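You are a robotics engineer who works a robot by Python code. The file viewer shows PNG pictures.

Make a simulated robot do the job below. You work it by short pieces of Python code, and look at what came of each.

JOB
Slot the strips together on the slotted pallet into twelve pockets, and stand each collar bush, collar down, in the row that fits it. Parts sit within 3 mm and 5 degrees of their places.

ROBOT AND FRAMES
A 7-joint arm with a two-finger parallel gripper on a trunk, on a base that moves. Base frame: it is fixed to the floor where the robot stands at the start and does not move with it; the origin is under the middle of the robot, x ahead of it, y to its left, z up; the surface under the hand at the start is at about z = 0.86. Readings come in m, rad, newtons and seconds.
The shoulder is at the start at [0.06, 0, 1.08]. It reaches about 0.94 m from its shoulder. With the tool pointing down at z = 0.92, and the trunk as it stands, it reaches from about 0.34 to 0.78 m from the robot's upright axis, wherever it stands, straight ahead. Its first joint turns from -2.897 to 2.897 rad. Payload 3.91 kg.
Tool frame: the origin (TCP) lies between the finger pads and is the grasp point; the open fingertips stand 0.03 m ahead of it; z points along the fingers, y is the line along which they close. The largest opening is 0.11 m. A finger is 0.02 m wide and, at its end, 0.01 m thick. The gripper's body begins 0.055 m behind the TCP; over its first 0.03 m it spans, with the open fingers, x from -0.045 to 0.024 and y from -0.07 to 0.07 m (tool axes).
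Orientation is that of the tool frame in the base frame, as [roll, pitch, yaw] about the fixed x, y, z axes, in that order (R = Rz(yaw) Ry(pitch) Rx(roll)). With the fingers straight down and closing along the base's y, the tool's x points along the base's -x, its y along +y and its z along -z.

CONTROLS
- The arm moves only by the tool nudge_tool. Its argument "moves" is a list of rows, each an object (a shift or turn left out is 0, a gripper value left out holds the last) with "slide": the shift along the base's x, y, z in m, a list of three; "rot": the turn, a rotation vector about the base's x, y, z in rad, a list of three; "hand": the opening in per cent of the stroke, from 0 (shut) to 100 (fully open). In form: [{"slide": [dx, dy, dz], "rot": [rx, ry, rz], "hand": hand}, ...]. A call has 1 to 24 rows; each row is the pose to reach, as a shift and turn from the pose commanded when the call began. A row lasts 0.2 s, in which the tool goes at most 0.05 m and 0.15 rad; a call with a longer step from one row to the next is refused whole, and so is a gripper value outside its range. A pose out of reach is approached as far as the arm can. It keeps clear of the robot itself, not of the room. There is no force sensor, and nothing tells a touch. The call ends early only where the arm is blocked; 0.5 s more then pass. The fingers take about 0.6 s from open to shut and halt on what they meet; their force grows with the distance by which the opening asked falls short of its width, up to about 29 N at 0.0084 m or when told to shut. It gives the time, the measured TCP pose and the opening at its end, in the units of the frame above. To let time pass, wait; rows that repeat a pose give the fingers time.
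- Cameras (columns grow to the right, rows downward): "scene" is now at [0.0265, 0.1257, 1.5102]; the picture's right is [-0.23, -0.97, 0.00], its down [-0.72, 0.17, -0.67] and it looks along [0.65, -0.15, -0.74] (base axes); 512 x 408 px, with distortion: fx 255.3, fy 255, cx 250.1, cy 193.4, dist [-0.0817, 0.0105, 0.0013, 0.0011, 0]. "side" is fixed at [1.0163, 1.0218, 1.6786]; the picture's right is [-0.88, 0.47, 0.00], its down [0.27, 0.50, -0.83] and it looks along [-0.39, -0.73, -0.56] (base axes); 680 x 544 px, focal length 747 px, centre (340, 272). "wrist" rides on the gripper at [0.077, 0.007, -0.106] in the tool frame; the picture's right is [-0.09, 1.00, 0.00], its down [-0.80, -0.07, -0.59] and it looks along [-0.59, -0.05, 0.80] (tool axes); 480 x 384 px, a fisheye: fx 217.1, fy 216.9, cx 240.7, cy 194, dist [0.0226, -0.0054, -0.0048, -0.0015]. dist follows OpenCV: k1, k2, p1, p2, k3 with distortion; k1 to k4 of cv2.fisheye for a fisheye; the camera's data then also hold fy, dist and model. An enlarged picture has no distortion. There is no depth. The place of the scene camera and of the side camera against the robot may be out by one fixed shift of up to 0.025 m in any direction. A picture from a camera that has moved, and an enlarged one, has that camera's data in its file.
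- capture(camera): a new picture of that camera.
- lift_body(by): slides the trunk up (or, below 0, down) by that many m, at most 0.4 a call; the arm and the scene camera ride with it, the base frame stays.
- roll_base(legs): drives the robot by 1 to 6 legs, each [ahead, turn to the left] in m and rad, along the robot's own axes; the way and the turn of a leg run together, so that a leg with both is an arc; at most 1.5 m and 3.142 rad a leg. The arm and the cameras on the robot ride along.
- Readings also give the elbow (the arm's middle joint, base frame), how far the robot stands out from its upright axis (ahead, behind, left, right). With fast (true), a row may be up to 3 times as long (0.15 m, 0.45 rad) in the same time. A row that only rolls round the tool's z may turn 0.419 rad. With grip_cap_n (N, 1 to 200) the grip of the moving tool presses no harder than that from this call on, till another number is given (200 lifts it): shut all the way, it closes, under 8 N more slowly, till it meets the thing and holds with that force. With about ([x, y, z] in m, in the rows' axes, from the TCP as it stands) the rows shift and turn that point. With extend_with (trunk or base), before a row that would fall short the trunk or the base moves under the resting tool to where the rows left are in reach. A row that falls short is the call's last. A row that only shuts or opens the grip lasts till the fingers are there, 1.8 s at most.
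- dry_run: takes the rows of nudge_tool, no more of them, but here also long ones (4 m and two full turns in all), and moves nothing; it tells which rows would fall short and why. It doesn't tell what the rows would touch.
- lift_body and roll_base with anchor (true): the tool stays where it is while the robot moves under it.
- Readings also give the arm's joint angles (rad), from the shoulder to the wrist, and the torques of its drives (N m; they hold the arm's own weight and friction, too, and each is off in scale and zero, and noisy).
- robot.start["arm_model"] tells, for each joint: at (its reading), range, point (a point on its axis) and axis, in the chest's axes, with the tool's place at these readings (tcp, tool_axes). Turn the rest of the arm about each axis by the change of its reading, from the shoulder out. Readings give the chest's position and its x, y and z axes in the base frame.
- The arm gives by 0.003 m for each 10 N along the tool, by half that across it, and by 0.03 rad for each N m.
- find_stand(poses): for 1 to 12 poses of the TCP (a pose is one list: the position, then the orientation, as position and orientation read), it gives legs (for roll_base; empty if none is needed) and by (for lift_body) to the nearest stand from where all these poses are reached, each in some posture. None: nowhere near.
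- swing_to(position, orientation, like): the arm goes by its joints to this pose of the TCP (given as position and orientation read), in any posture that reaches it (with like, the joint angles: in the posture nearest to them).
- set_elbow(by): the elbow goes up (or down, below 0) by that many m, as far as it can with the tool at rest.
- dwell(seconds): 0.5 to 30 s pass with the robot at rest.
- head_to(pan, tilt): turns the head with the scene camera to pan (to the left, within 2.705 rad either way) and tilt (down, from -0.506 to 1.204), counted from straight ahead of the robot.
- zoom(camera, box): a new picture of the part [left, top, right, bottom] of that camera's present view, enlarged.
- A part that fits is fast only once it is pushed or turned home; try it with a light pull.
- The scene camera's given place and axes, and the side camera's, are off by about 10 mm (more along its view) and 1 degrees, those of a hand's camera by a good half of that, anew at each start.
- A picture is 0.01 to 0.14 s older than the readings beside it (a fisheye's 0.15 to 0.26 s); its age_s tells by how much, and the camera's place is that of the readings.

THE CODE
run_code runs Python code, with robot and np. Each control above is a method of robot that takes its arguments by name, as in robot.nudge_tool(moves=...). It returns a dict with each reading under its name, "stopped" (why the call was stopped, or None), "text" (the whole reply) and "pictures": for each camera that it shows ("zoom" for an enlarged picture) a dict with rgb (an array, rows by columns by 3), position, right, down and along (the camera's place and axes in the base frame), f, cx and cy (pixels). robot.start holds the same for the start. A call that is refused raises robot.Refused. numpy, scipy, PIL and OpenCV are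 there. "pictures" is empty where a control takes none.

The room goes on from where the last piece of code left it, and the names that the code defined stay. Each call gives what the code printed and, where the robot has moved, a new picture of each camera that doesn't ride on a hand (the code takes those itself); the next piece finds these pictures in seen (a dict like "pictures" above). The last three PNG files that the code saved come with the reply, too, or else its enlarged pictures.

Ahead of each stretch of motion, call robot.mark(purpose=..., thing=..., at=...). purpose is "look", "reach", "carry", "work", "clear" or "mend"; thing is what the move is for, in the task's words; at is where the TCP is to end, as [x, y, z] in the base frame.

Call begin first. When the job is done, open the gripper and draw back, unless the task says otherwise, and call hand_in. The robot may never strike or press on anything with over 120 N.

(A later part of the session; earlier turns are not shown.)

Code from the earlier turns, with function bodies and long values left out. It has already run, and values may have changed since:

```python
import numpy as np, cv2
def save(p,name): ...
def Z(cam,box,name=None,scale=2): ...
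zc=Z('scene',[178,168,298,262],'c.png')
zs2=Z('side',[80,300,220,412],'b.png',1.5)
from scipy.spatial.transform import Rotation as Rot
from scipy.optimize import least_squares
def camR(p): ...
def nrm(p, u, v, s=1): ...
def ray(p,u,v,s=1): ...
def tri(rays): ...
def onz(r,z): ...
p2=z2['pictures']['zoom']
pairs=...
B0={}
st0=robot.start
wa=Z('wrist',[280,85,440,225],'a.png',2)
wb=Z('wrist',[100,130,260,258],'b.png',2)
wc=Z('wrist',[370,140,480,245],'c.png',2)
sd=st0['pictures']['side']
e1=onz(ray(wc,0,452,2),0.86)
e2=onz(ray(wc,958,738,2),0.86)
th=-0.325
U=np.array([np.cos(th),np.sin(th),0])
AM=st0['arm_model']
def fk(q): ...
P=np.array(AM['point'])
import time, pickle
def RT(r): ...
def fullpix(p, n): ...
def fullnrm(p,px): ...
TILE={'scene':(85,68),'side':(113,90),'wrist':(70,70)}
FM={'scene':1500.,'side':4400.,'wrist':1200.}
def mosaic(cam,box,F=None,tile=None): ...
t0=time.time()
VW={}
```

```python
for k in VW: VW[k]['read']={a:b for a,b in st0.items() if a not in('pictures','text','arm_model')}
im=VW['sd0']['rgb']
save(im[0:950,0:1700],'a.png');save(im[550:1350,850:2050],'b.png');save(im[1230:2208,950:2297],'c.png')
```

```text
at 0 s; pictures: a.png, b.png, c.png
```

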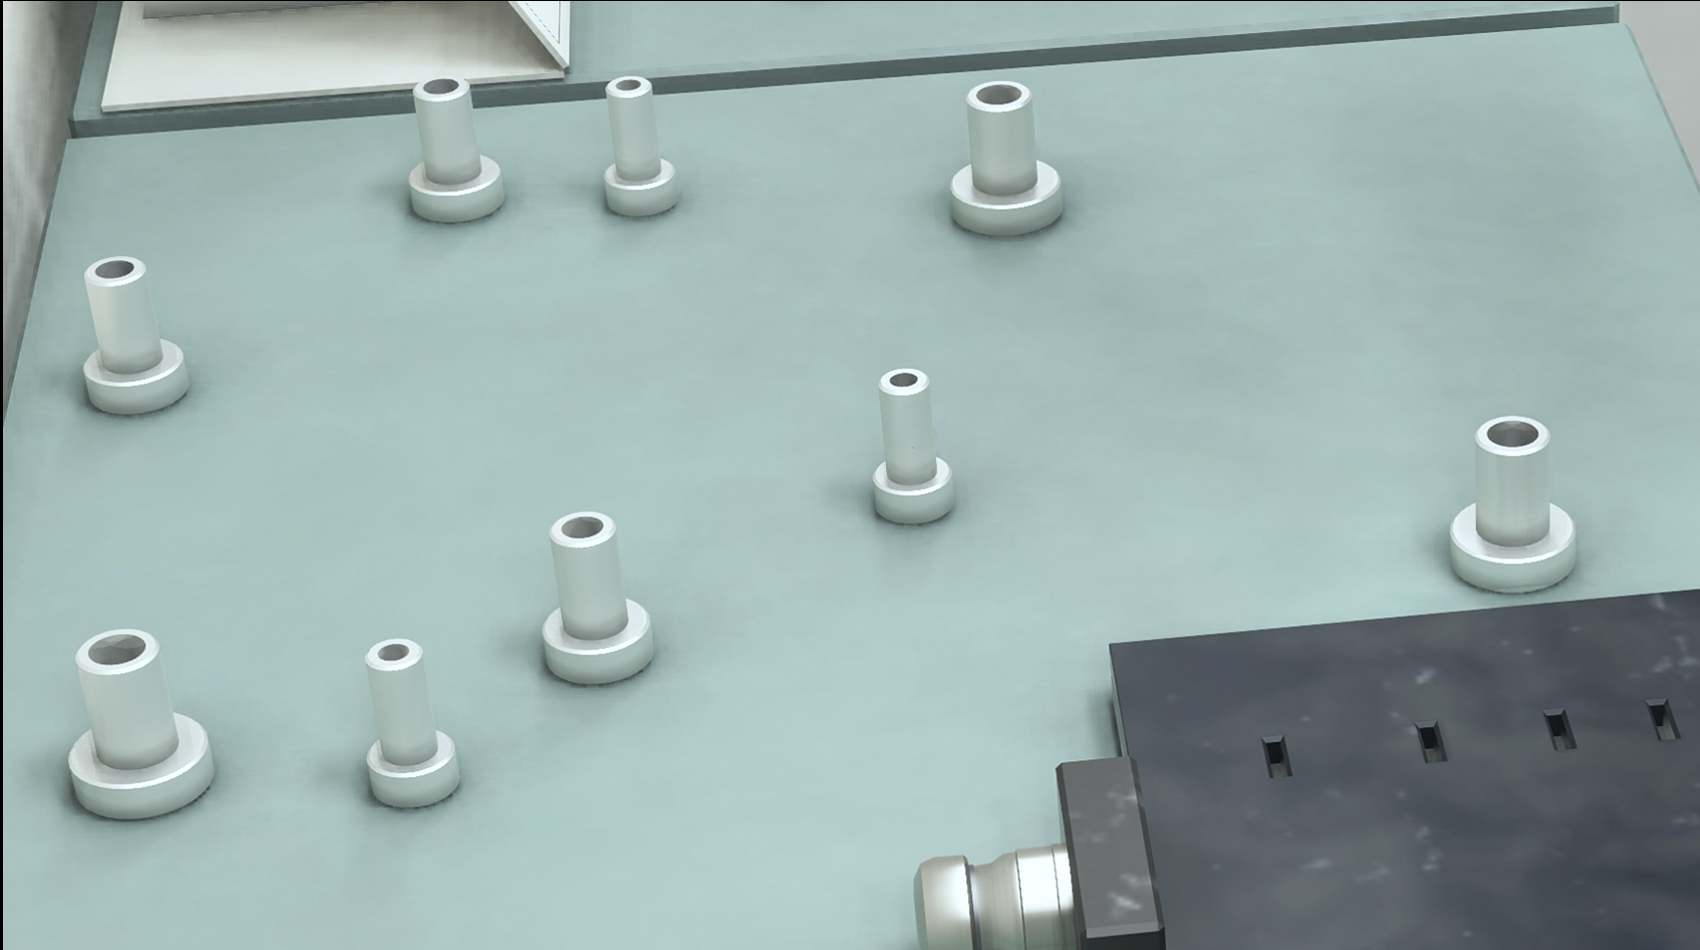

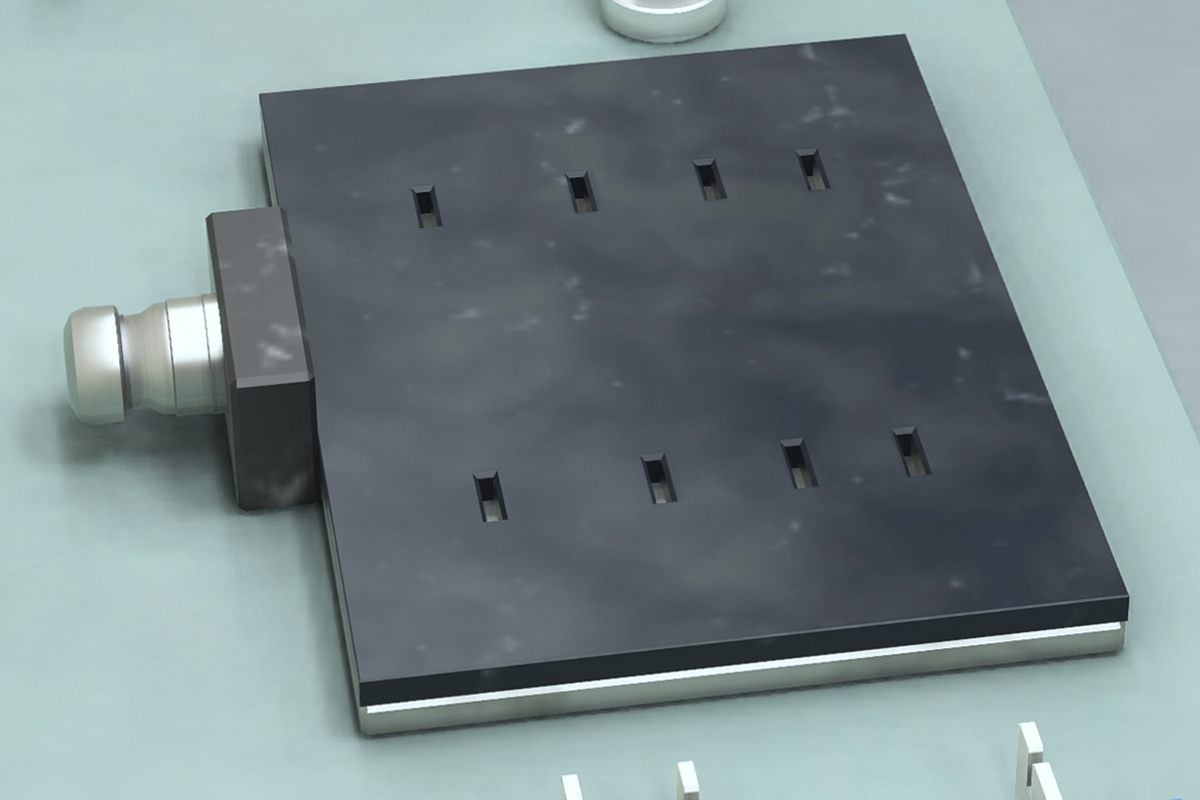

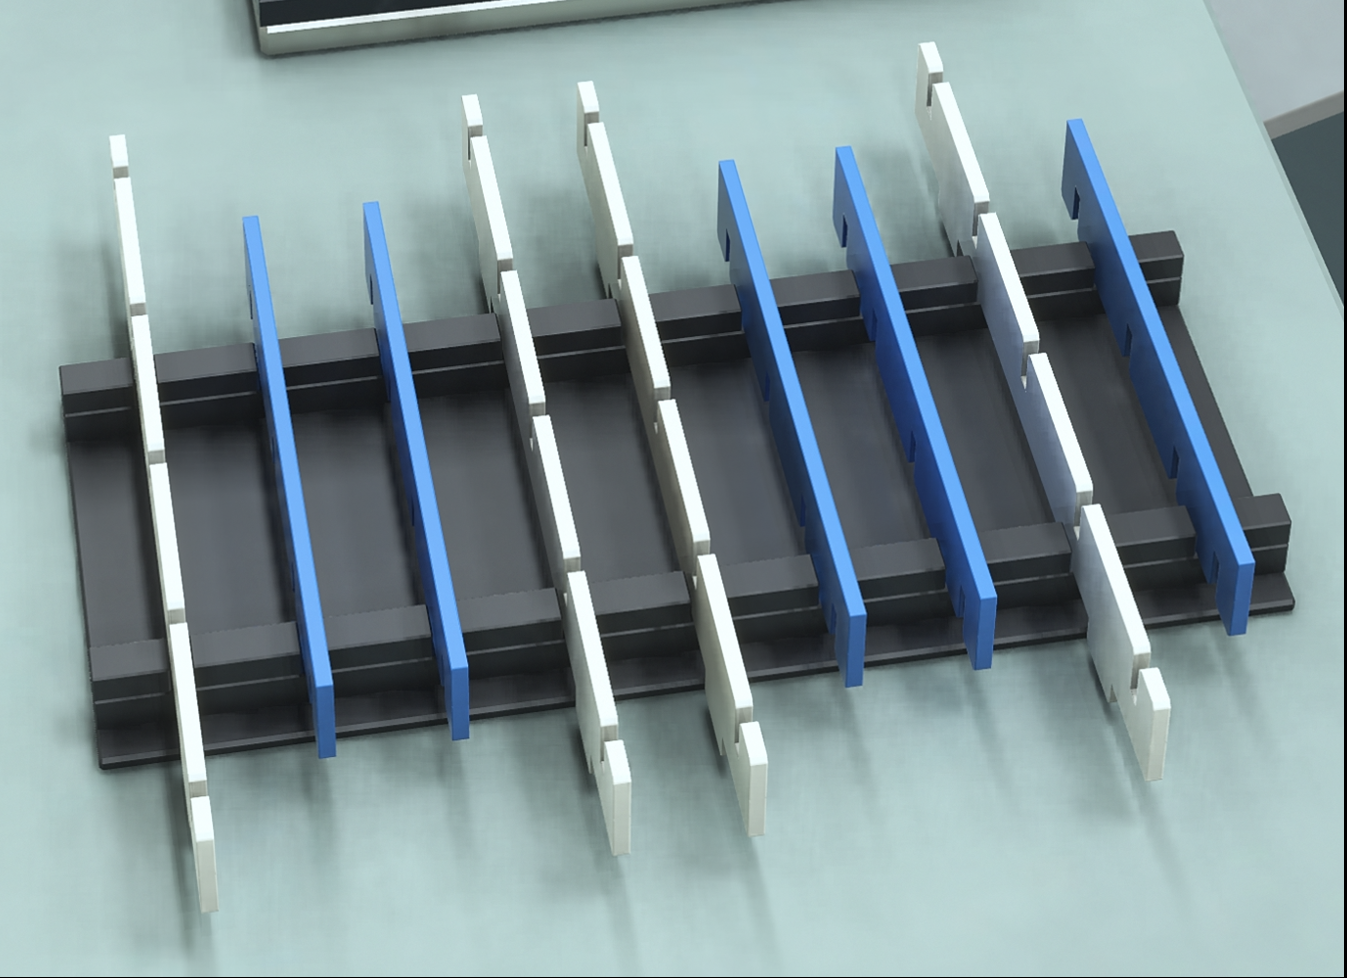

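```python
PR={}  # name -> [value, prior mean, prior sigma]
def par(n,v,s=None,m=None): PR[n]=[v,v if m is None else m,s]
for c,(sr,stt) in {'side':(0.018,0.012),'scene':(0.018,0.010),'wrist':(0.010,0.006)}.items():
    for a in 'xyz': par(c+'_r'+a,0.,sr);par(c+'_t'+a,0.,stt)
for a in 'xyz': par('sh'+a,0.,0.015)
par('px',0.494);par('py',0.05);par('pz',0.878);par('pth',-0.325);par('pa',0.11);par('pb',0.146)
for i,u in enumerate([-0.063,-0.029,0.013,0.063]): par(f's{i+1}',u)
par('sv',0.0735);par('sw',0.004);par('sl',0.011)
par('tz',0.86,0.004);par('bh',0.05)
for k,v in B0.items(): par('bx'+k,v[0]);par('by'+k,v[1])
KIND={1:'b',2:'w',3:'b',4:'b',5:'w',6:'w',7:'b',8:'b',9:'w'}
for i in range(1,10):
    c=np.array([0.51,0.391])+(i-1)/8*np.array([0.233,-0.0775])
    par(f'kx{i}',c[0]);par(f'ky{i}',c[1]);par(f'kt{i}',0.,0.005)
par('rth',-0.32);par('kzw',0.89);par('kzb',0.89);par('Lw',0.112);par('Lb',0.077);par('th',0.005,0.001);par('hw',0.024);par('hb',0.024)
par('fz',0.03,0.0005);par('fx',0.01,0.001)
def P_(): return {k:v[0] for k,v in PR.items()}
def campose(v,P):
    c=v['cam'];R=v.setdefault('R0',camR(v))
    Rn=R@Rot.from_rotvec([P[c+'_rx'],P[c+'_ry'],P[c+'_rz']]).as_matrix()
    o=v['position']+R@np.array([P[c+'_tx'],P[c+'_ty'],P[c+'_tz']])
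    if c!='wrist': o=o+[P['shx'],P['shy'],P['shz']]
    n=v.get('name')
    if n and n+'_dx' in P:
        o=o+[P[n+'_dx'],P[n+'_dy'],P[n+'_dz']];Rn=Rot.from_rotvec([P[n+'_ax'],P[n+'_ay'],P[n+'_az']]).as_matrix()@Rn
    return Rn,o
def proj(v,X,P,pose=None):
    R,o=pose or campose(v,P);c=(np.atleast_2d(X)-o)@R
    return c[:,:2]/c[:,2:]*v['f']+[v['cx'],v['cy']]
def vray(v,u,w,P=None):
    R,o=campose(v,P or P_());d=R@np.array([(u-v['cx'])/v['f'],(w-v['cy'])/v['f'],1]);return o,d/np.linalg.norm(d)
def fr(x,y,z,t,loc):
    loc=np.atleast_2d(np.array(loc,float));c,s=np.cos(t),np.sin(t)
    return np.c_[x+c*loc[:,0]-s*loc[:,1],y+s*loc[:,0]+c*loc[:,1],z+loc[:,2]]
def pal(P,loc): return fr(P['px'],P['py'],P['pz'],P['pth'],loc)
def stp(P,i,loc): return fr(P[f'kx{i}'],P[f'ky{i}'],P['kz'+KIND[i]],P['rth']+P[f'kt{i}'],loc)
def point(n,P,v=None):
    if n in('FL','FR','NL','NR'): return pal(P,[P['pa']*(1 if n[0]=='F' else -1),P['pb']*(1 if n[1]=='L' else -1),0])[0]
    if n[0] in 'LR' and len(n)==2: return pal(P,[P['s'+n[1]],P['sv']*(1 if n[0]=='L' else -1),0])[0]
    if n[0]=='b': return np.array([P['bx'+n[1]],P['by'+n[1]],P['tz']+P['bh']])
    if n[0]=='k': # k<i><L/R><T/B><c/n>
        i=int(n[1]);K=KIND[i];return stp(P,i,[{'c':0,'n':-P['th']/2}[n[4]],P['L'+K]*(1 if n[2]=='L' else -1),0 if n[3]=='T' else -P['h'+K]])[0]
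    if n[0]=='f':
        T=RT(v['read']);sx,sy=[1 if a=='+' else -1 for a in n[1:3]]
        return T[:3,:3]@[sx*P['fx'],sy*v['read']['opening']/2,P['fz']]+T[:3,3]
OBS=[]
def add(vn,d,off=(0,0),sig=1.0):
    for n,px in d.items(): OBS.append((vn,n,np.array(px,float)+off,sig))
for k in VW: VW[k]['name']=k
add('sc0',{'FL':(717,407.5),'FR':(1221,437),'NR':(1229,768),'NL':(626,728),'L4':(829,473),'L3':(814,541.5),'L2':(801,604),'L1':(790,658),'R4':(1090,489),'R3':(1086,558.5),'R2':(1083,622.5),'R1':(1080,677),
'bA':(760,112),'bB':(753,182),'bC':(907,89.5),'bD':(1222,81),'bE':(1200,155),'bF':(1303,216),'bG':(1450,343),'bH':(1584,79),'bL':(1355,618)})
add('sc0',{'k1LTc':(124,646),'k1RTc':(422,665),'k3LTc':(179,548),'k3RTc':(464,565),'k4LTc':(205,504),'k4RTc':(483,520),'k7LTc':(275,382),'k7RTc':(532,396),'k8LTc':(296,345),'k8RTc':(548,358),
'k2LTc':(83,591),'k2RTc':(515,618),'k5LTc':(165,457),'k5RTc':(566,480),'k6LTc':(191,417),'k6RTc':(581,439),'k9LTc':(257,307),'k9RTc':(622,326),'k1RBn':(434,697),'k2RBn':(525,651),'k9RBn':(627,360)},sig=2)
add('sd0',{'bI':(441,86),'bJ':(628,84.5),'bK':(998,94),'bH':(114,269),'bG':(903,379.5),'bF':(582,527),'bD':(117,649),'bE':(393,652),'bL':(1512,433)})
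add('sd0',{'FR':(259.5,94),'NR':(905.5,34),'NL':(1129,595),'FL':(360,682),'R4':(426.5,206.5),'R3':(580.5,191.5),'R2':(709.5,179.5),'R1':(812.5,169.5),'L4':(490,496.5),'L3':(658.5,478.5),'L2':(798.5,463.5),'L1':(911.5,451)},off=(850,550))
add('sd0',{'k1RTc':(1074,120),'k1LTc':(1245,562),'k3RTc':(843,147),'k3LTc':(988,598),'k4RTc':(726,161),'k4LTc':(857,615),'k7RTc':(371,202),'k7LTc':(459,668),'k8RTc':(250,216),'k8LTc':(324,685),
'k2RTc':(926,42),'k2LTc':(1162,707),'k5RTc':(585,82),'k5LTc':(758,763),'k6RTc':(469,95),'k6LTc':(622,781),'k9RTc':(117,135),'k9LTc':(205,839),'k1LBc':(1236,634),'k8LBc':(327,757),'k9LBc':(209,911),'k2LBc':(1153,780)},off=(950,1230),sig=2)
for k,px in {'bA':(352,511),'bB':(722,439),'bC':(219,238)}.items():
    n=nrm(zs2,*px,1.5);add('sd0',{k:(n[0]*4400+VW['sd0']['cx'],n[1]*4400+VW['sd0']['cy'])})
add('w0',{'NR':(1071,243),'NL':(1683,410),'FL':(1354,772),'FR':(870,682),'R1':(1174.5,400),'R2':(1133.5,471.5),'L1':(1464.5,472),'L2':(1412,537),'L3':(1354,610),'L4':(1292,687),'bL':(871,412),'bK':(144,602),'bG':(600,760)})
add('w0',{'f+-':(360,556),'f--':(388,642),'f++':(972,504),'f-+':(959,594)},sig=3)
add('sd0g',{'f--':(165,361),'f+-':(216,350),'f-+':(320,474)},sig=4)
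add('sc0',{'f+-':(1832,367)},sig=4)
EOBS=[]
def solve(free=None,verbose=True):
    names=[k for k in PR if (free is None or free(k))];P=P_()
    def res(x,split=False):
        P.update(zip(names,x));poses={k:campose(VW[k],P) for k in set([o[0] for o in OBS]+[o[0] for o in EOBS])}
        r=[(proj(VW[vn],point(n,P,VW[vn]),P,poses[vn])[0]-px)/s for vn,n,px,s in OBS]
        e=[((proj(VW[vn],f(P),P,poses[vn])-px)*nn).sum(1)/s for vn,n,f,px,nn,s in EOBS]
        if split: return r,e
        pr=[(P[k]-PR[k][1])/(PR[k][2] or 1.) for k in names]
        return np.concatenate(r+e+[np.array(pr)])
    s=least_squares(res,[PR[k][0] for k in names],x_scale=1e-3,loss='soft_l1',f_scale=2.,max_nfev=40)
    for k,x in zip(names,s.x): PR[k][0]=x
    global SD,COV,NAMES
    COV=np.linalg.inv(s.jac.T@s.jac);NAMES=names;SD=dict(zip(names,np.sqrt(np.diag(COV))))
    r,e=res(s.x,True)
    if verbose:
        for (vn,n,px,sg),q in zip(OBS,r):
            if np.linalg.norm(q)>2: print('  big',vn,n,(q*sg).round(1))
        print('cost',s.cost,'n',len(s.fun))
    return r,e
def show(f=lambda k:True): print('  '.join(f"{k}={PR[k][0]*1000:.1f}±{SD.get(k,0)*1000:.1f}" for k in PR if f(k)))
solve();show()
```

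```text
cost 20.84695488214387 n 315
side_rx=-2.5±1.0  side_tx=-1.4±8.1  side_ry=-9.4±3.6  side_ty=-5.1±7.7  side_rz=-5.3±2.5  side_tz=21.6±10.7  scene_rx=9.3±1.7  scene_tx=-10.0±8.3  scene_ry=10.8±3.3  scene_ty=-4.2±7.5  scene_rz=3.2±3.2  scene_tz=-7.2±7.7  wrist_rx=-1.5±2.1  wrist_tx=-2.3±0.6  wrist_ry=17.3±3.0  wrist_ty=0.9±0.6  wrist_rz=7.5±3.4  wrist_tz=-11.2±0.9  shx=-9.0±7.8  shy=-2.7±8.5  shz=10.3±7.7  px=497.5±1.8  py=48.1±1.9  pz=884.5±2.1  pth=-315.8±4.3  pa=108.2±0.7  pb=147.6±1.0  s1=-62.1±0.5  s2=-28.5±0.3  s3=13.0±0.2  s4=62.3±0.5  sv=73.9±0.5  sw=4.0±1000.0  sl=11.0±1000.0  tz=860.0±4.0  bh=54.4±4.4  bxA=888.7±4.1  byA=94.8±3.1  bxB=813.3±3.7  byB=108.8±3.0  bxC=891.7±4.0  byC=-8.6±2.7  bxD=849.3±3.6  byD=-226.2±2.3  bxE=772.8±3.1  byE=-184.0±1.9  bxF=697.0±2.6  byF=-227.8±1.6  bxG=568.3±1.8  byG=-269.3±1.1  bxH=792.1±3.3  byH=-476.7±2.7  bxI=644.6±2.6  byI=-566.4±2.9  bxJ=579.7±2.2  byJ=-533.7±2.5  bxK=455.3±1.5  byK=-458.9±1.7  bxL=398.2±0.9  byL=-139.0±0.8  kx1=510.9±3.0  ky1=385.8±4.1  kt1=-0.8±3.3  kx2=540.1±3.1  ky2=376.5±4.1  kt2=0.7±2.8  kx3=569.1±3.2  ky3=366.9±4.0  kt3=0.5±3.5  kx4=598.1±3.2  ky4=357.3±4.0  kt4=0.3±3.5  kx5=627.3±3.3  ky5=348.1±4.0  kt5=-0.5±3.0  kx6=656.2±3.4  ky6=338.4±3.9  kt6=0.1±3.0  kx7=685.1±3.5  ky7=328.8±3.9  kt7=-0.4±3.5  kx8=714.2±3.6  ky8=319.2±3.9  kt8=0.3±3.3  kx9=743.4±3.8  ky9=310.0±3.9  kt9=-0.1±2.8  rth=-316.8±4.7  kzw=901.8±2.0  kzb=902.4±2.0  Lw=112.3±0.8  Lb=75.8±0.5  th=5.1±0.9  hw=24.5±0.6  hb=24.2±0.6  fz=30.1±0.5  fx=9.4±0.3
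at 0 s; pictures: none, as the robot has not moved
```

```python
def rd(r): return {a:b for a,b in r.items() if a not in('pictures','text','arm_model')}
robot.mark(purpose='reach',thing='white strip',at=[0.743,0.310,0.918])
r=robot.roll_base(legs=[[0.086,-0.316]]);cur=rd(r);print(r['text'])
```

```text
t: 1.6
position: [0.3525, -0.3277, 1.1471]
orientation: [3.141, 0.0, 2.832]
opening: 0.1096
joint angles: [0.593, -0.028, -0.056, 2.019, -0.002, 1.15, -0.649]
joint torques: [0.36, -8.51, 0.0, -7.72, -0.05, -0.01, 0.02]
elbow: [0.1598, -0.0534, 1.4621]
trunk travel left (down, up): [-0.525, 0.085]
robot x, y, heading: [0.0803, -0.0149, -0.312]
stands out: [0.404, 0.258, 0.258, 0.289]
chest position: [0.0859, -0.0129, 1.0805]
chest axes: [[0.9528, -0.3035, -0.0001], [0.3035, 0.9528, 0.0001], [0.0001, -0.0001, 1.0]]
head pan, tilt: [-0.232, 0.836]
at 2 s; pictures: scene, side
```

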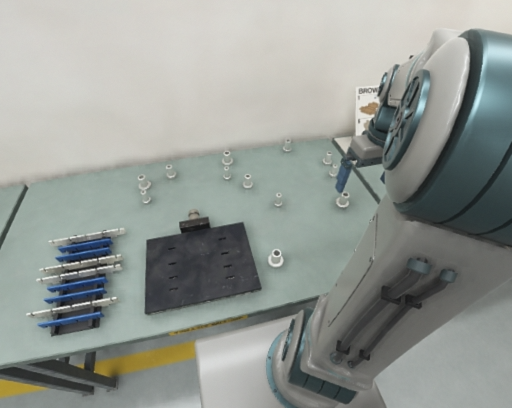

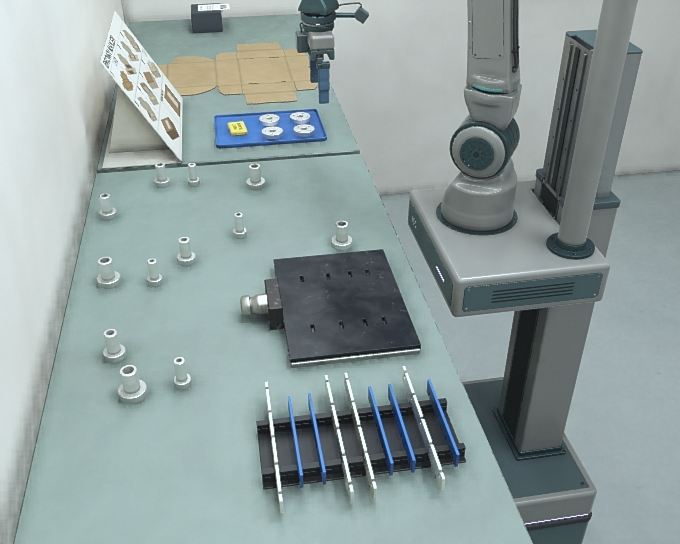

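```python
def snap(name,cam,box,F=None,tile=None):
    v=mosaic(cam,box,F,tile);v['read']=dict(cur);v['name']=name;VW[name]=v;return v
snap('sc1','scene',[25,130,365,345]);snap('sd1g','side',[285,20,385,110]);snap('w1','wrist',[110,80,440,225],F=900)
th=-0.316;U=np.array([np.cos(th),np.sin(th),0]);V=np.array([-np.sin(th),np.cos(th),0]);Zz=np.array([0,0,1.])
RDOWN=np.diag([-1.,1,-1])
def ori(psi,tilt=0.):
    # psi=0: camera toward -x. tilt>0: fingertips lean away from the camera side
    return Rot.from_euler('z',psi).as_matrix()@Rot.from_euler('y',-tilt).as_matrix()@RDOWN
CMD=dict(p=np.array(cur['position']),R=RT(cur)[:3,:3],h=100.,psi=cur['orientation'][2]-np.pi)
def rv(R): return Rot.from_matrix(R).as_rotvec()
def plan(wps,vmax=0.046,wmax=0.135,acc=0.018,blend=0.03,vend=None):
    # wps: list of dict(p,R,h,v). returns absolute rows (p,R,h); corners are rounded, speed ramps up and down
    ps=[CMD['p']];Rs=[CMD['R']];hs=[CMD['h']];vs=[vmax];bl=[0]
    for w in wps:
        ps.append(np.array(w.get('p',ps[-1]),float));Rs.append(w.get('R',Rs[-1]));hs.append(w.get('h',hs[-1]));vs.append(w.get('v',vmax));bl.append(w.get('b',blend))
    n=len(ps)-1
    rr=[rv(Rs[i+1]@Rs[i].T) for i in range(n)]
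    Ls=[max(np.linalg.norm(ps[i+1]-ps[i]),np.linalg.norm(rr[i])*vmax/wmax,1e-4) for i in range(n)]
    S=np.r_[0,np.cumsum(Ls)]
    def lin(s):
        i=min(max(np.searchsorted(S,s,side='right')-1,0),n-1);a=(s-S[i])/Ls[i]
        return ps[i]+a*(ps[i+1]-ps[i]),Rot.from_rotvec(rr[i]*a).as_matrix()@Rs[i],hs[i]+a*(hs[i+1]-hs[i]),vs[i+1]
    def at(s):
        p,R,h,v=lin(s)
        for i in range(1,n):
            b=min(bl[i],Ls[i-1]*0.5,Ls[i]*0.5)
            if b>0 and abs(s-S[i])<b:
                t=(s-S[i]+b)/(2*b);p=(1-t)**2*lin(S[i]-b)[0]+2*t*(1-t)*ps[i]+t*t*lin(S[i]+b)[0]
        return p,R,h,v
    g=np.linspace(0,S[-1],600);ds=g[1];v=np.array([lin(s)[3] for s in g]);v[0]=min(v[0],0.006);v[-1]=min(v[-1],vend or 0.004)
    for i in range(1,600): v[i]=min(v[i],np.sqrt(v[i-1]**2+2*acc*ds))
    for i in range(598,-1,-1): v[i]=min(v[i],np.sqrt(v[i+1]**2+2*acc*ds))
    t=np.r_[0,np.cumsum(ds*2/(v[1:]+v[:-1]))];N=max(1,int(np.ceil(t[-1]-1e-6)))
    return [at(s)[:3] for s in np.interp(np.arange(1,N+1)/N*t[-1],t,g)]
def torows(rows): return [dict(slide=[float(x) for x in p-CMD['p']],rot=[float(x) for x in rv(R@CMD['R'].T)],hand=float(np.clip(h,0,100))) for p,R,h in rows]
LOG=[]
def run(rows,quiet=False,**kw):
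    global cur,last
    for i in range(0,len(rows),24):
        ch=rows[i:i+24];last=robot.nudge_tool(moves=torows(ch),**kw);cur=rd(last)
        CMD.update(p=np.array(ch[-1][0]),R=ch[-1][1],h=ch[-1][2]);LOG.append((dict(CMD),cur))
        if last['stopped']: print('STOPPED',last['text']);raise RuntimeError('stopped')
    if not quiet: status()
    return last
def status():
    T=RT(cur);print('t',cur['t'],'pos',cur['position'],'err mm',((T[:3,3]-CMD['p'])*1000).round(1),'mrad',(rv(T[:3,:3]@CMD['R'].T)*1000).round(1),'open',cur['opening'],'q',cur['joint angles'],'chest z',cur['chest position'][2])
def dry(rows): print(robot.dry_run(moves=torows(rows))['text'])
PSW=th+np.pi/2
rows=plan([dict(p=[0.52,0.0,1.03],R=ori(0.55),h=60)]);print(len(rows))
dry([rows[-1],(np.array([0.72,0.26,0.99]),ori(PSW),20),(np.array([0.7434,0.31,0.915]),ori(PSW),20)])
run(rows);print(last['text']);print(last['pictures'].keys())
save(robot.capture(camera='wrist')['pictures']['wrist'],'a.png')
```

```text
11
every row is in reach
t 4.5 pos [0.5193, -0.0005, 1.029] err mm [-0.7 -0.5 -1. ] mrad [ 4.6 -0.7 -1.4] open 0.0663 q [0.023, 0.175, 0.449, 2.173, -0.099, 0.812, -0.37] chest z 1.0805
t: 4.5
position: [0.5193, -0.0005, 1.029]
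orientation: [3.138, 0.003, -2.593]
opening: 0.0663
joint angles: [0.023, 0.175, 0.449, 2.173, -0.099, 0.812, -0.37]
joint torques: [0.63, -10.54, 0.86, -6.77, 0.06, -0.02, 0.0]
elbow: [0.2433, -0.0503, 1.4459]
joints allow a turn about the tool's z of: [3.491, -3.665]
trunk travel left (down, up): [-0.525, 0.085]
robot x, y, heading: [0.0803, -0.0149, -0.312]
stands out: [0.467, 0.258, 0.258, 0.258]
chest position: [0.0859, -0.0126, 1.0805]
chest axes: [[0.9527, -0.304, 0.0], [0.304, 0.9527, -0.0002], [0.0001, 0.0002, 1.0]]
head pan, tilt: [-0.232, 0.836]
dict_keys([])
at 4 s; pictures: scene, side, a.png
```

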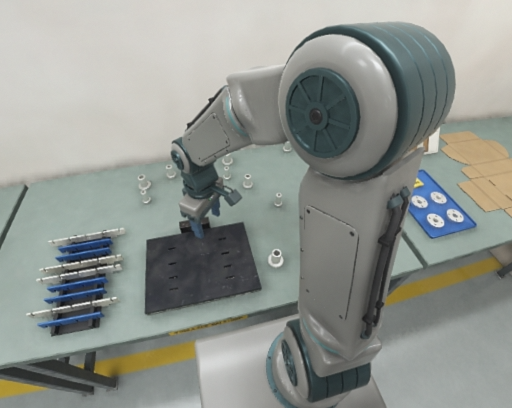

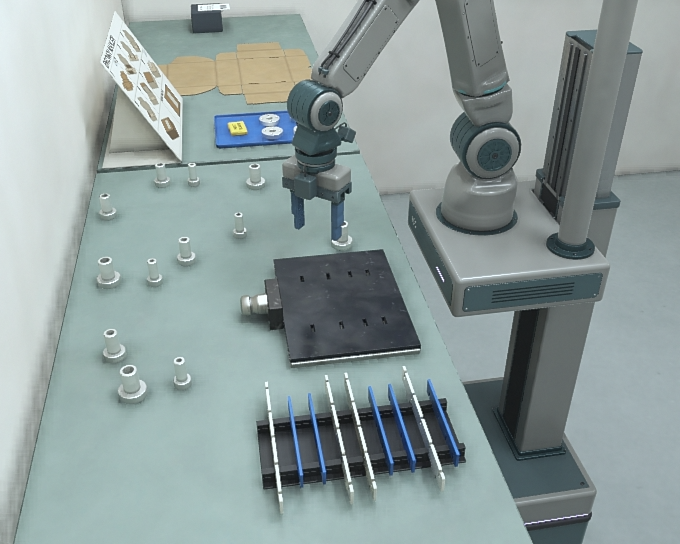

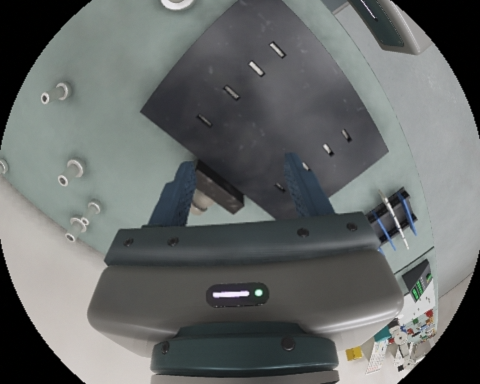

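```python
snap('w2','wrist',[130,25,395,222],F=900);snap('sd2g','side',[270,155,370,245]);snap('sc2g','scene',[160,185,245,253])
save(VW['w2'],'a.png')
rows=plan([dict(p=[0.715,0.262,0.995],R=ori(PSW),h=30)]);print(len(rows))
run(rows)
save(robot.capture(camera='wrist')['pictures']['wrist'],'b.png')
```

```text
10
t 7.3 pos [0.715, 0.2595, 0.9936] err mm [ 0.  -2.5 -1.4] mrad [-0.5  1.8 -1.2] open 0.0328 q [-0.496, 0.894, 0.553, 1.157, -0.454, 1.21, -0.525] chest z 1.0805
at 7 s; pictures: scene, side, a.png, b.png
```

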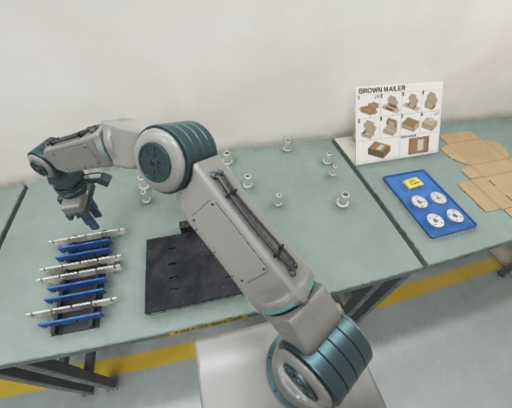

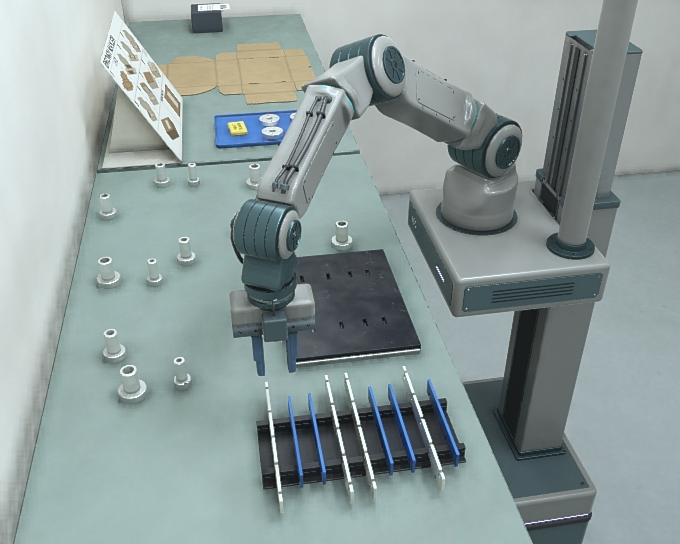

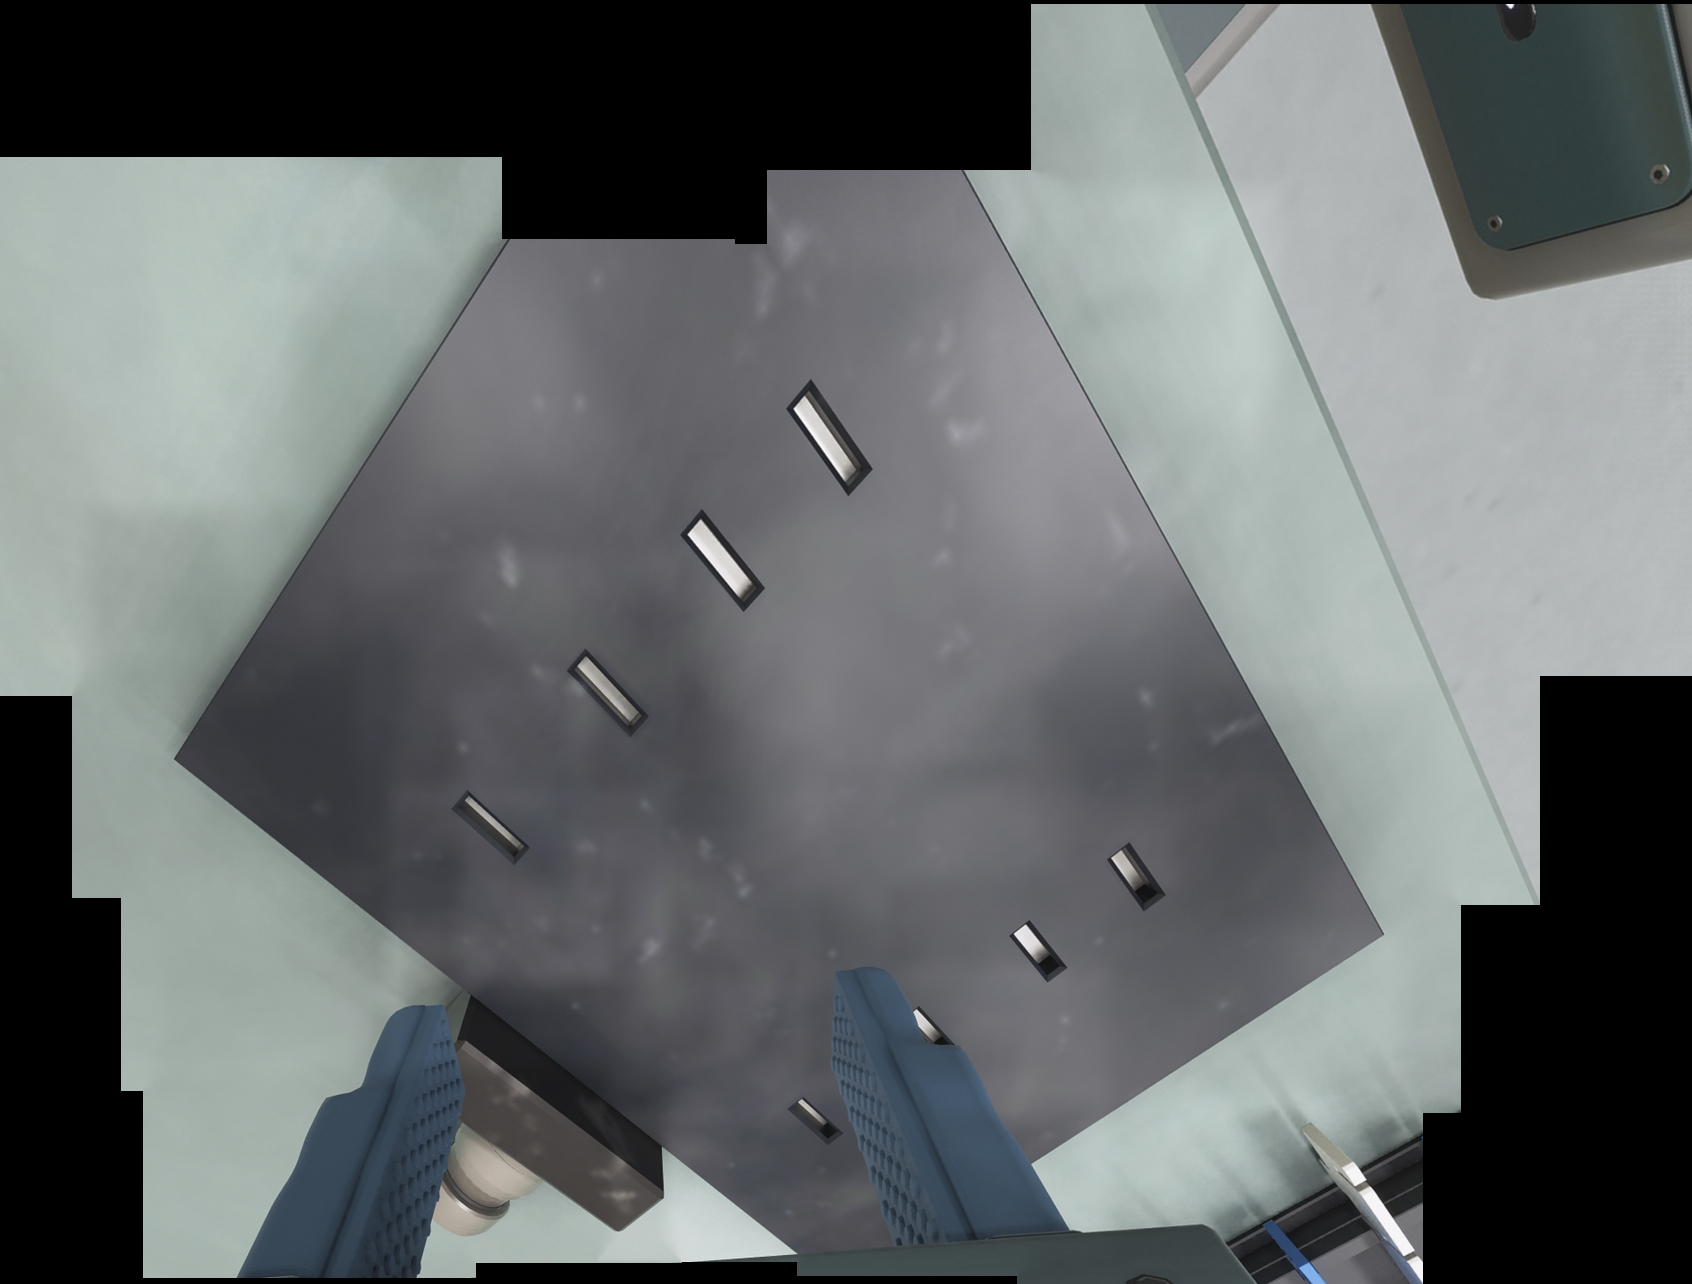

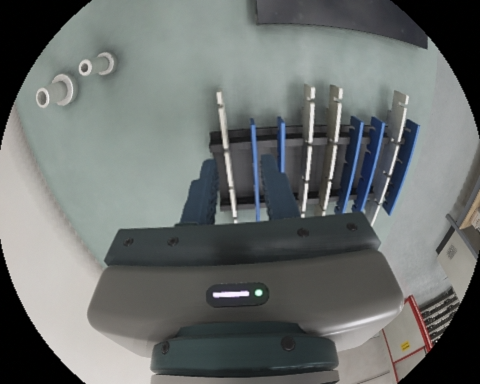

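```python
snap('w3','wrist',[200,10,400,222],F=900);snap('w3b','wrist',[30,40,125,115],F=400,tile=(50,50));snap('sd3g','side',[220,280,330,385]);snap('sc3g','scene',[45,170,130,238])
P=P_()
def crop(v,X,P,half=60,s=4,marks=True):
    px=proj(v,X,P);c=px.mean(0);M=np.array([[s,0,s*(half-c[0])],[0,s,s*(half-c[1])]])
    im=cv2.warpAffine(v['rgb'],M,(2*half*s,2*half*s),flags=cv2.INTER_CUBIC)
    if marks:
        for q in px: cv2.drawMarker(im,tuple(np.round((q-c+half)*s).astype(int).tolist()),(255,0,0),cv2.MARKER_CROSS,9,1)
    return im
save(VW['w3'],'a.png');save(VW['sc1'],'b.png');save(np.hstack([VW['sd1g']['rgb'][:520],VW['sd2g']['rgb'][:520],VW['sd3g']['rgb'][90:610]]),'c.png')
for k in ('w0','w1','w2','w3'):
    v=VW[k];T=RT(v['read']);print(k,T[:3,:3].T@(v['position']-T[:3,3]),rv(T[:3,:3].T@camR(v)))
```

```text
w0 [ 0.07649584  0.00710839 -0.10639581] [-0.48131222 -0.52653402  1.59751735]
w1 [ 0.07721038  0.00675706 -0.10549601] [-0.48071987 -0.52658558  1.59539936]
w2 [ 0.07711075  0.00715576 -0.10660679] [-0.47959265 -0.52475149  1.59495141]
w3 [ 0.07689204  0.00611607 -0.10651356] [-0.48207255 -0.52468166  1.59665352]
at 7 s; pictures: a.png, c.png
```

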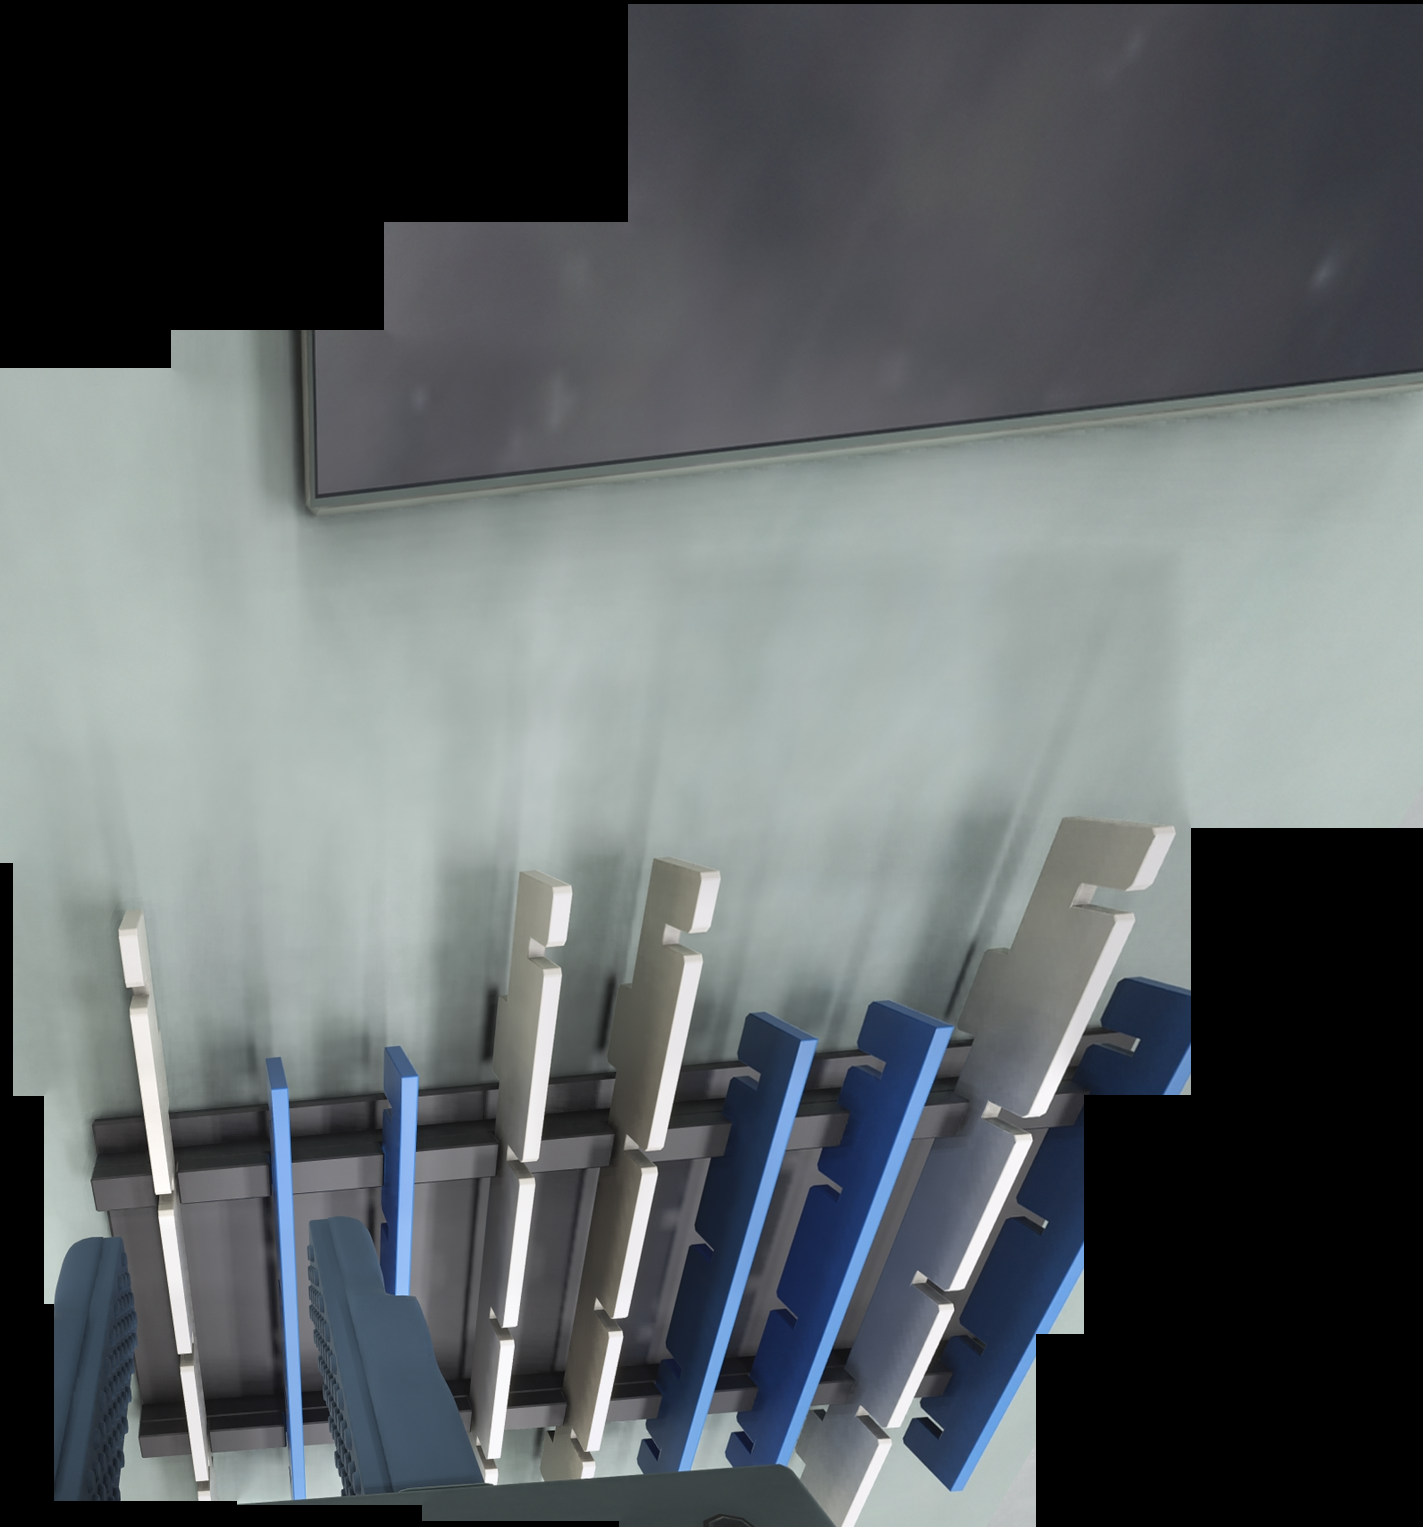

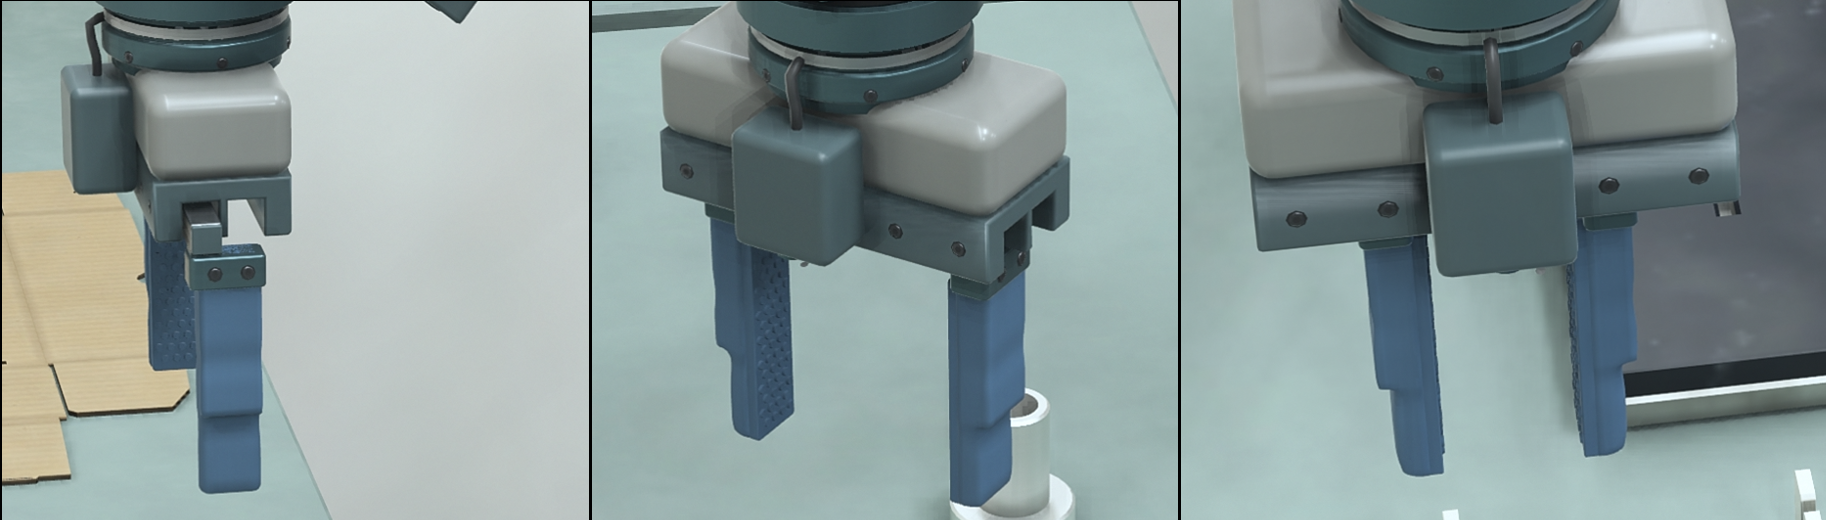

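```python
snap('w3s','wrist',[110,205,372,262],F=700)
save(VW['w3s'],'a.png');save(VW['sc1'],'b.png')
def hs(ims):
    h=max(i.shape[0] for i in ims);return np.hstack([np.pad(i,((0,h-i.shape[0]),(0,0),(0,0))) for i in ims])
def vs_(ims):
    w=max(i.shape[1] for i in ims);return np.vstack([np.pad(i,((0,0),(0,w-i.shape[1]),(0,0))) for i in ims])
ims=[VW[k]['rgb'] for k in('sc2g','sc3g','w3b')];print([i.shape for i in ims]);save(hs(ims),'c.png')
```

```text
[(406, 508, 3), (425, 561, 3), (444, 590, 3)]
at 7 s; pictures: a.png, c.png
```

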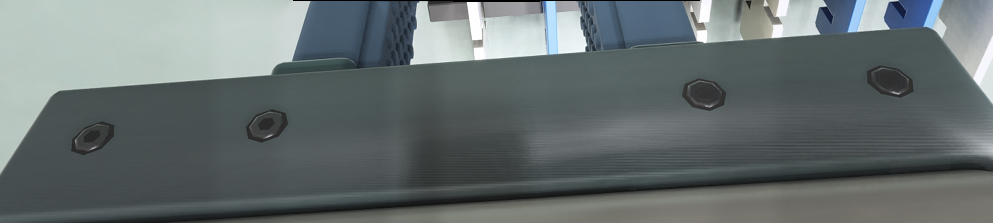

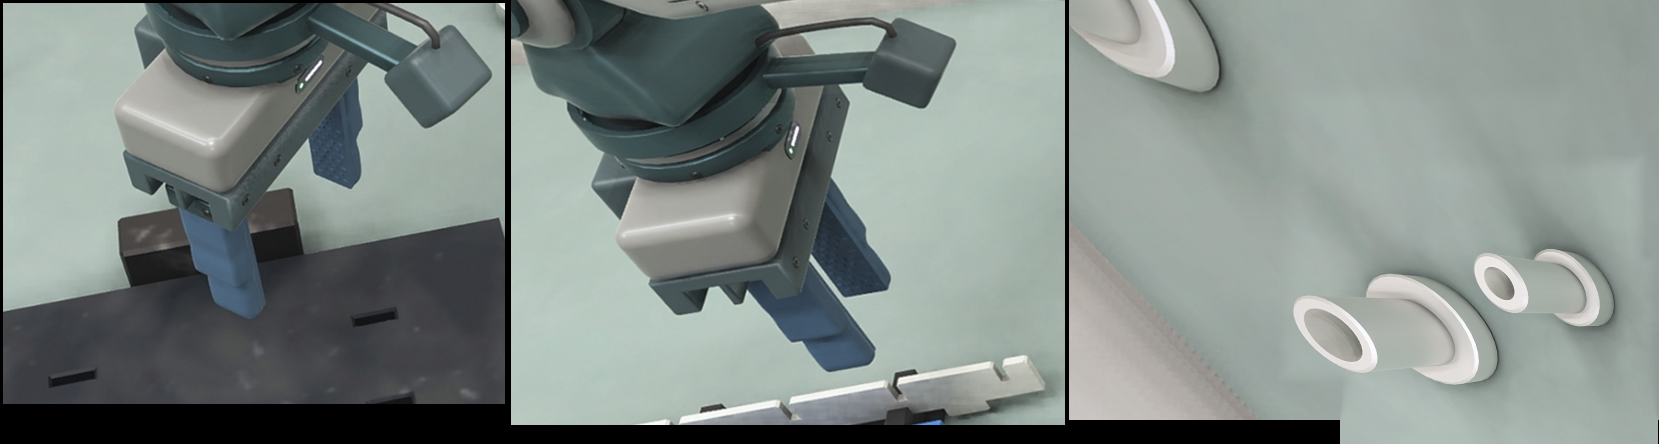

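```python
save(VW['w1'],'a.png')
```

```text
at 7 s; pictures: none, as the robot has not moved
```

```python
print({k:v['rgb'].shape for k,v in VW.items()})
save(VW['sc1']['rgb'][:,:1200],'a.png');save(VW['sc1']['rgb'][:,1200:],'b.png');save(VW['w1']['rgb'][:,:1900],'c.png')
```

```text
{'sc0': (842, 1926, 3), 'sd0': (2208, 2297, 3), 'sd0g': (530, 589, 3), 'w0': (868, 1986, 3), 'sc1': (1385, 2165, 3), 'sd1g': (530, 589, 3), 'w1': (957, 2040, 3), 'w2': (1284, 1692, 3), 'sd2g': (530, 589, 3), 'sc2g': (406, 508, 3), 'w3': (1527, 1423, 3), 'w3b': (444, 590, 3), 'sd3g': (619, 648, 3), 'sc3g': (425, 561, 3), 'w3s': (223, 993, 3)}
at 7 s; pictures: a.png, b.png, c.png
```

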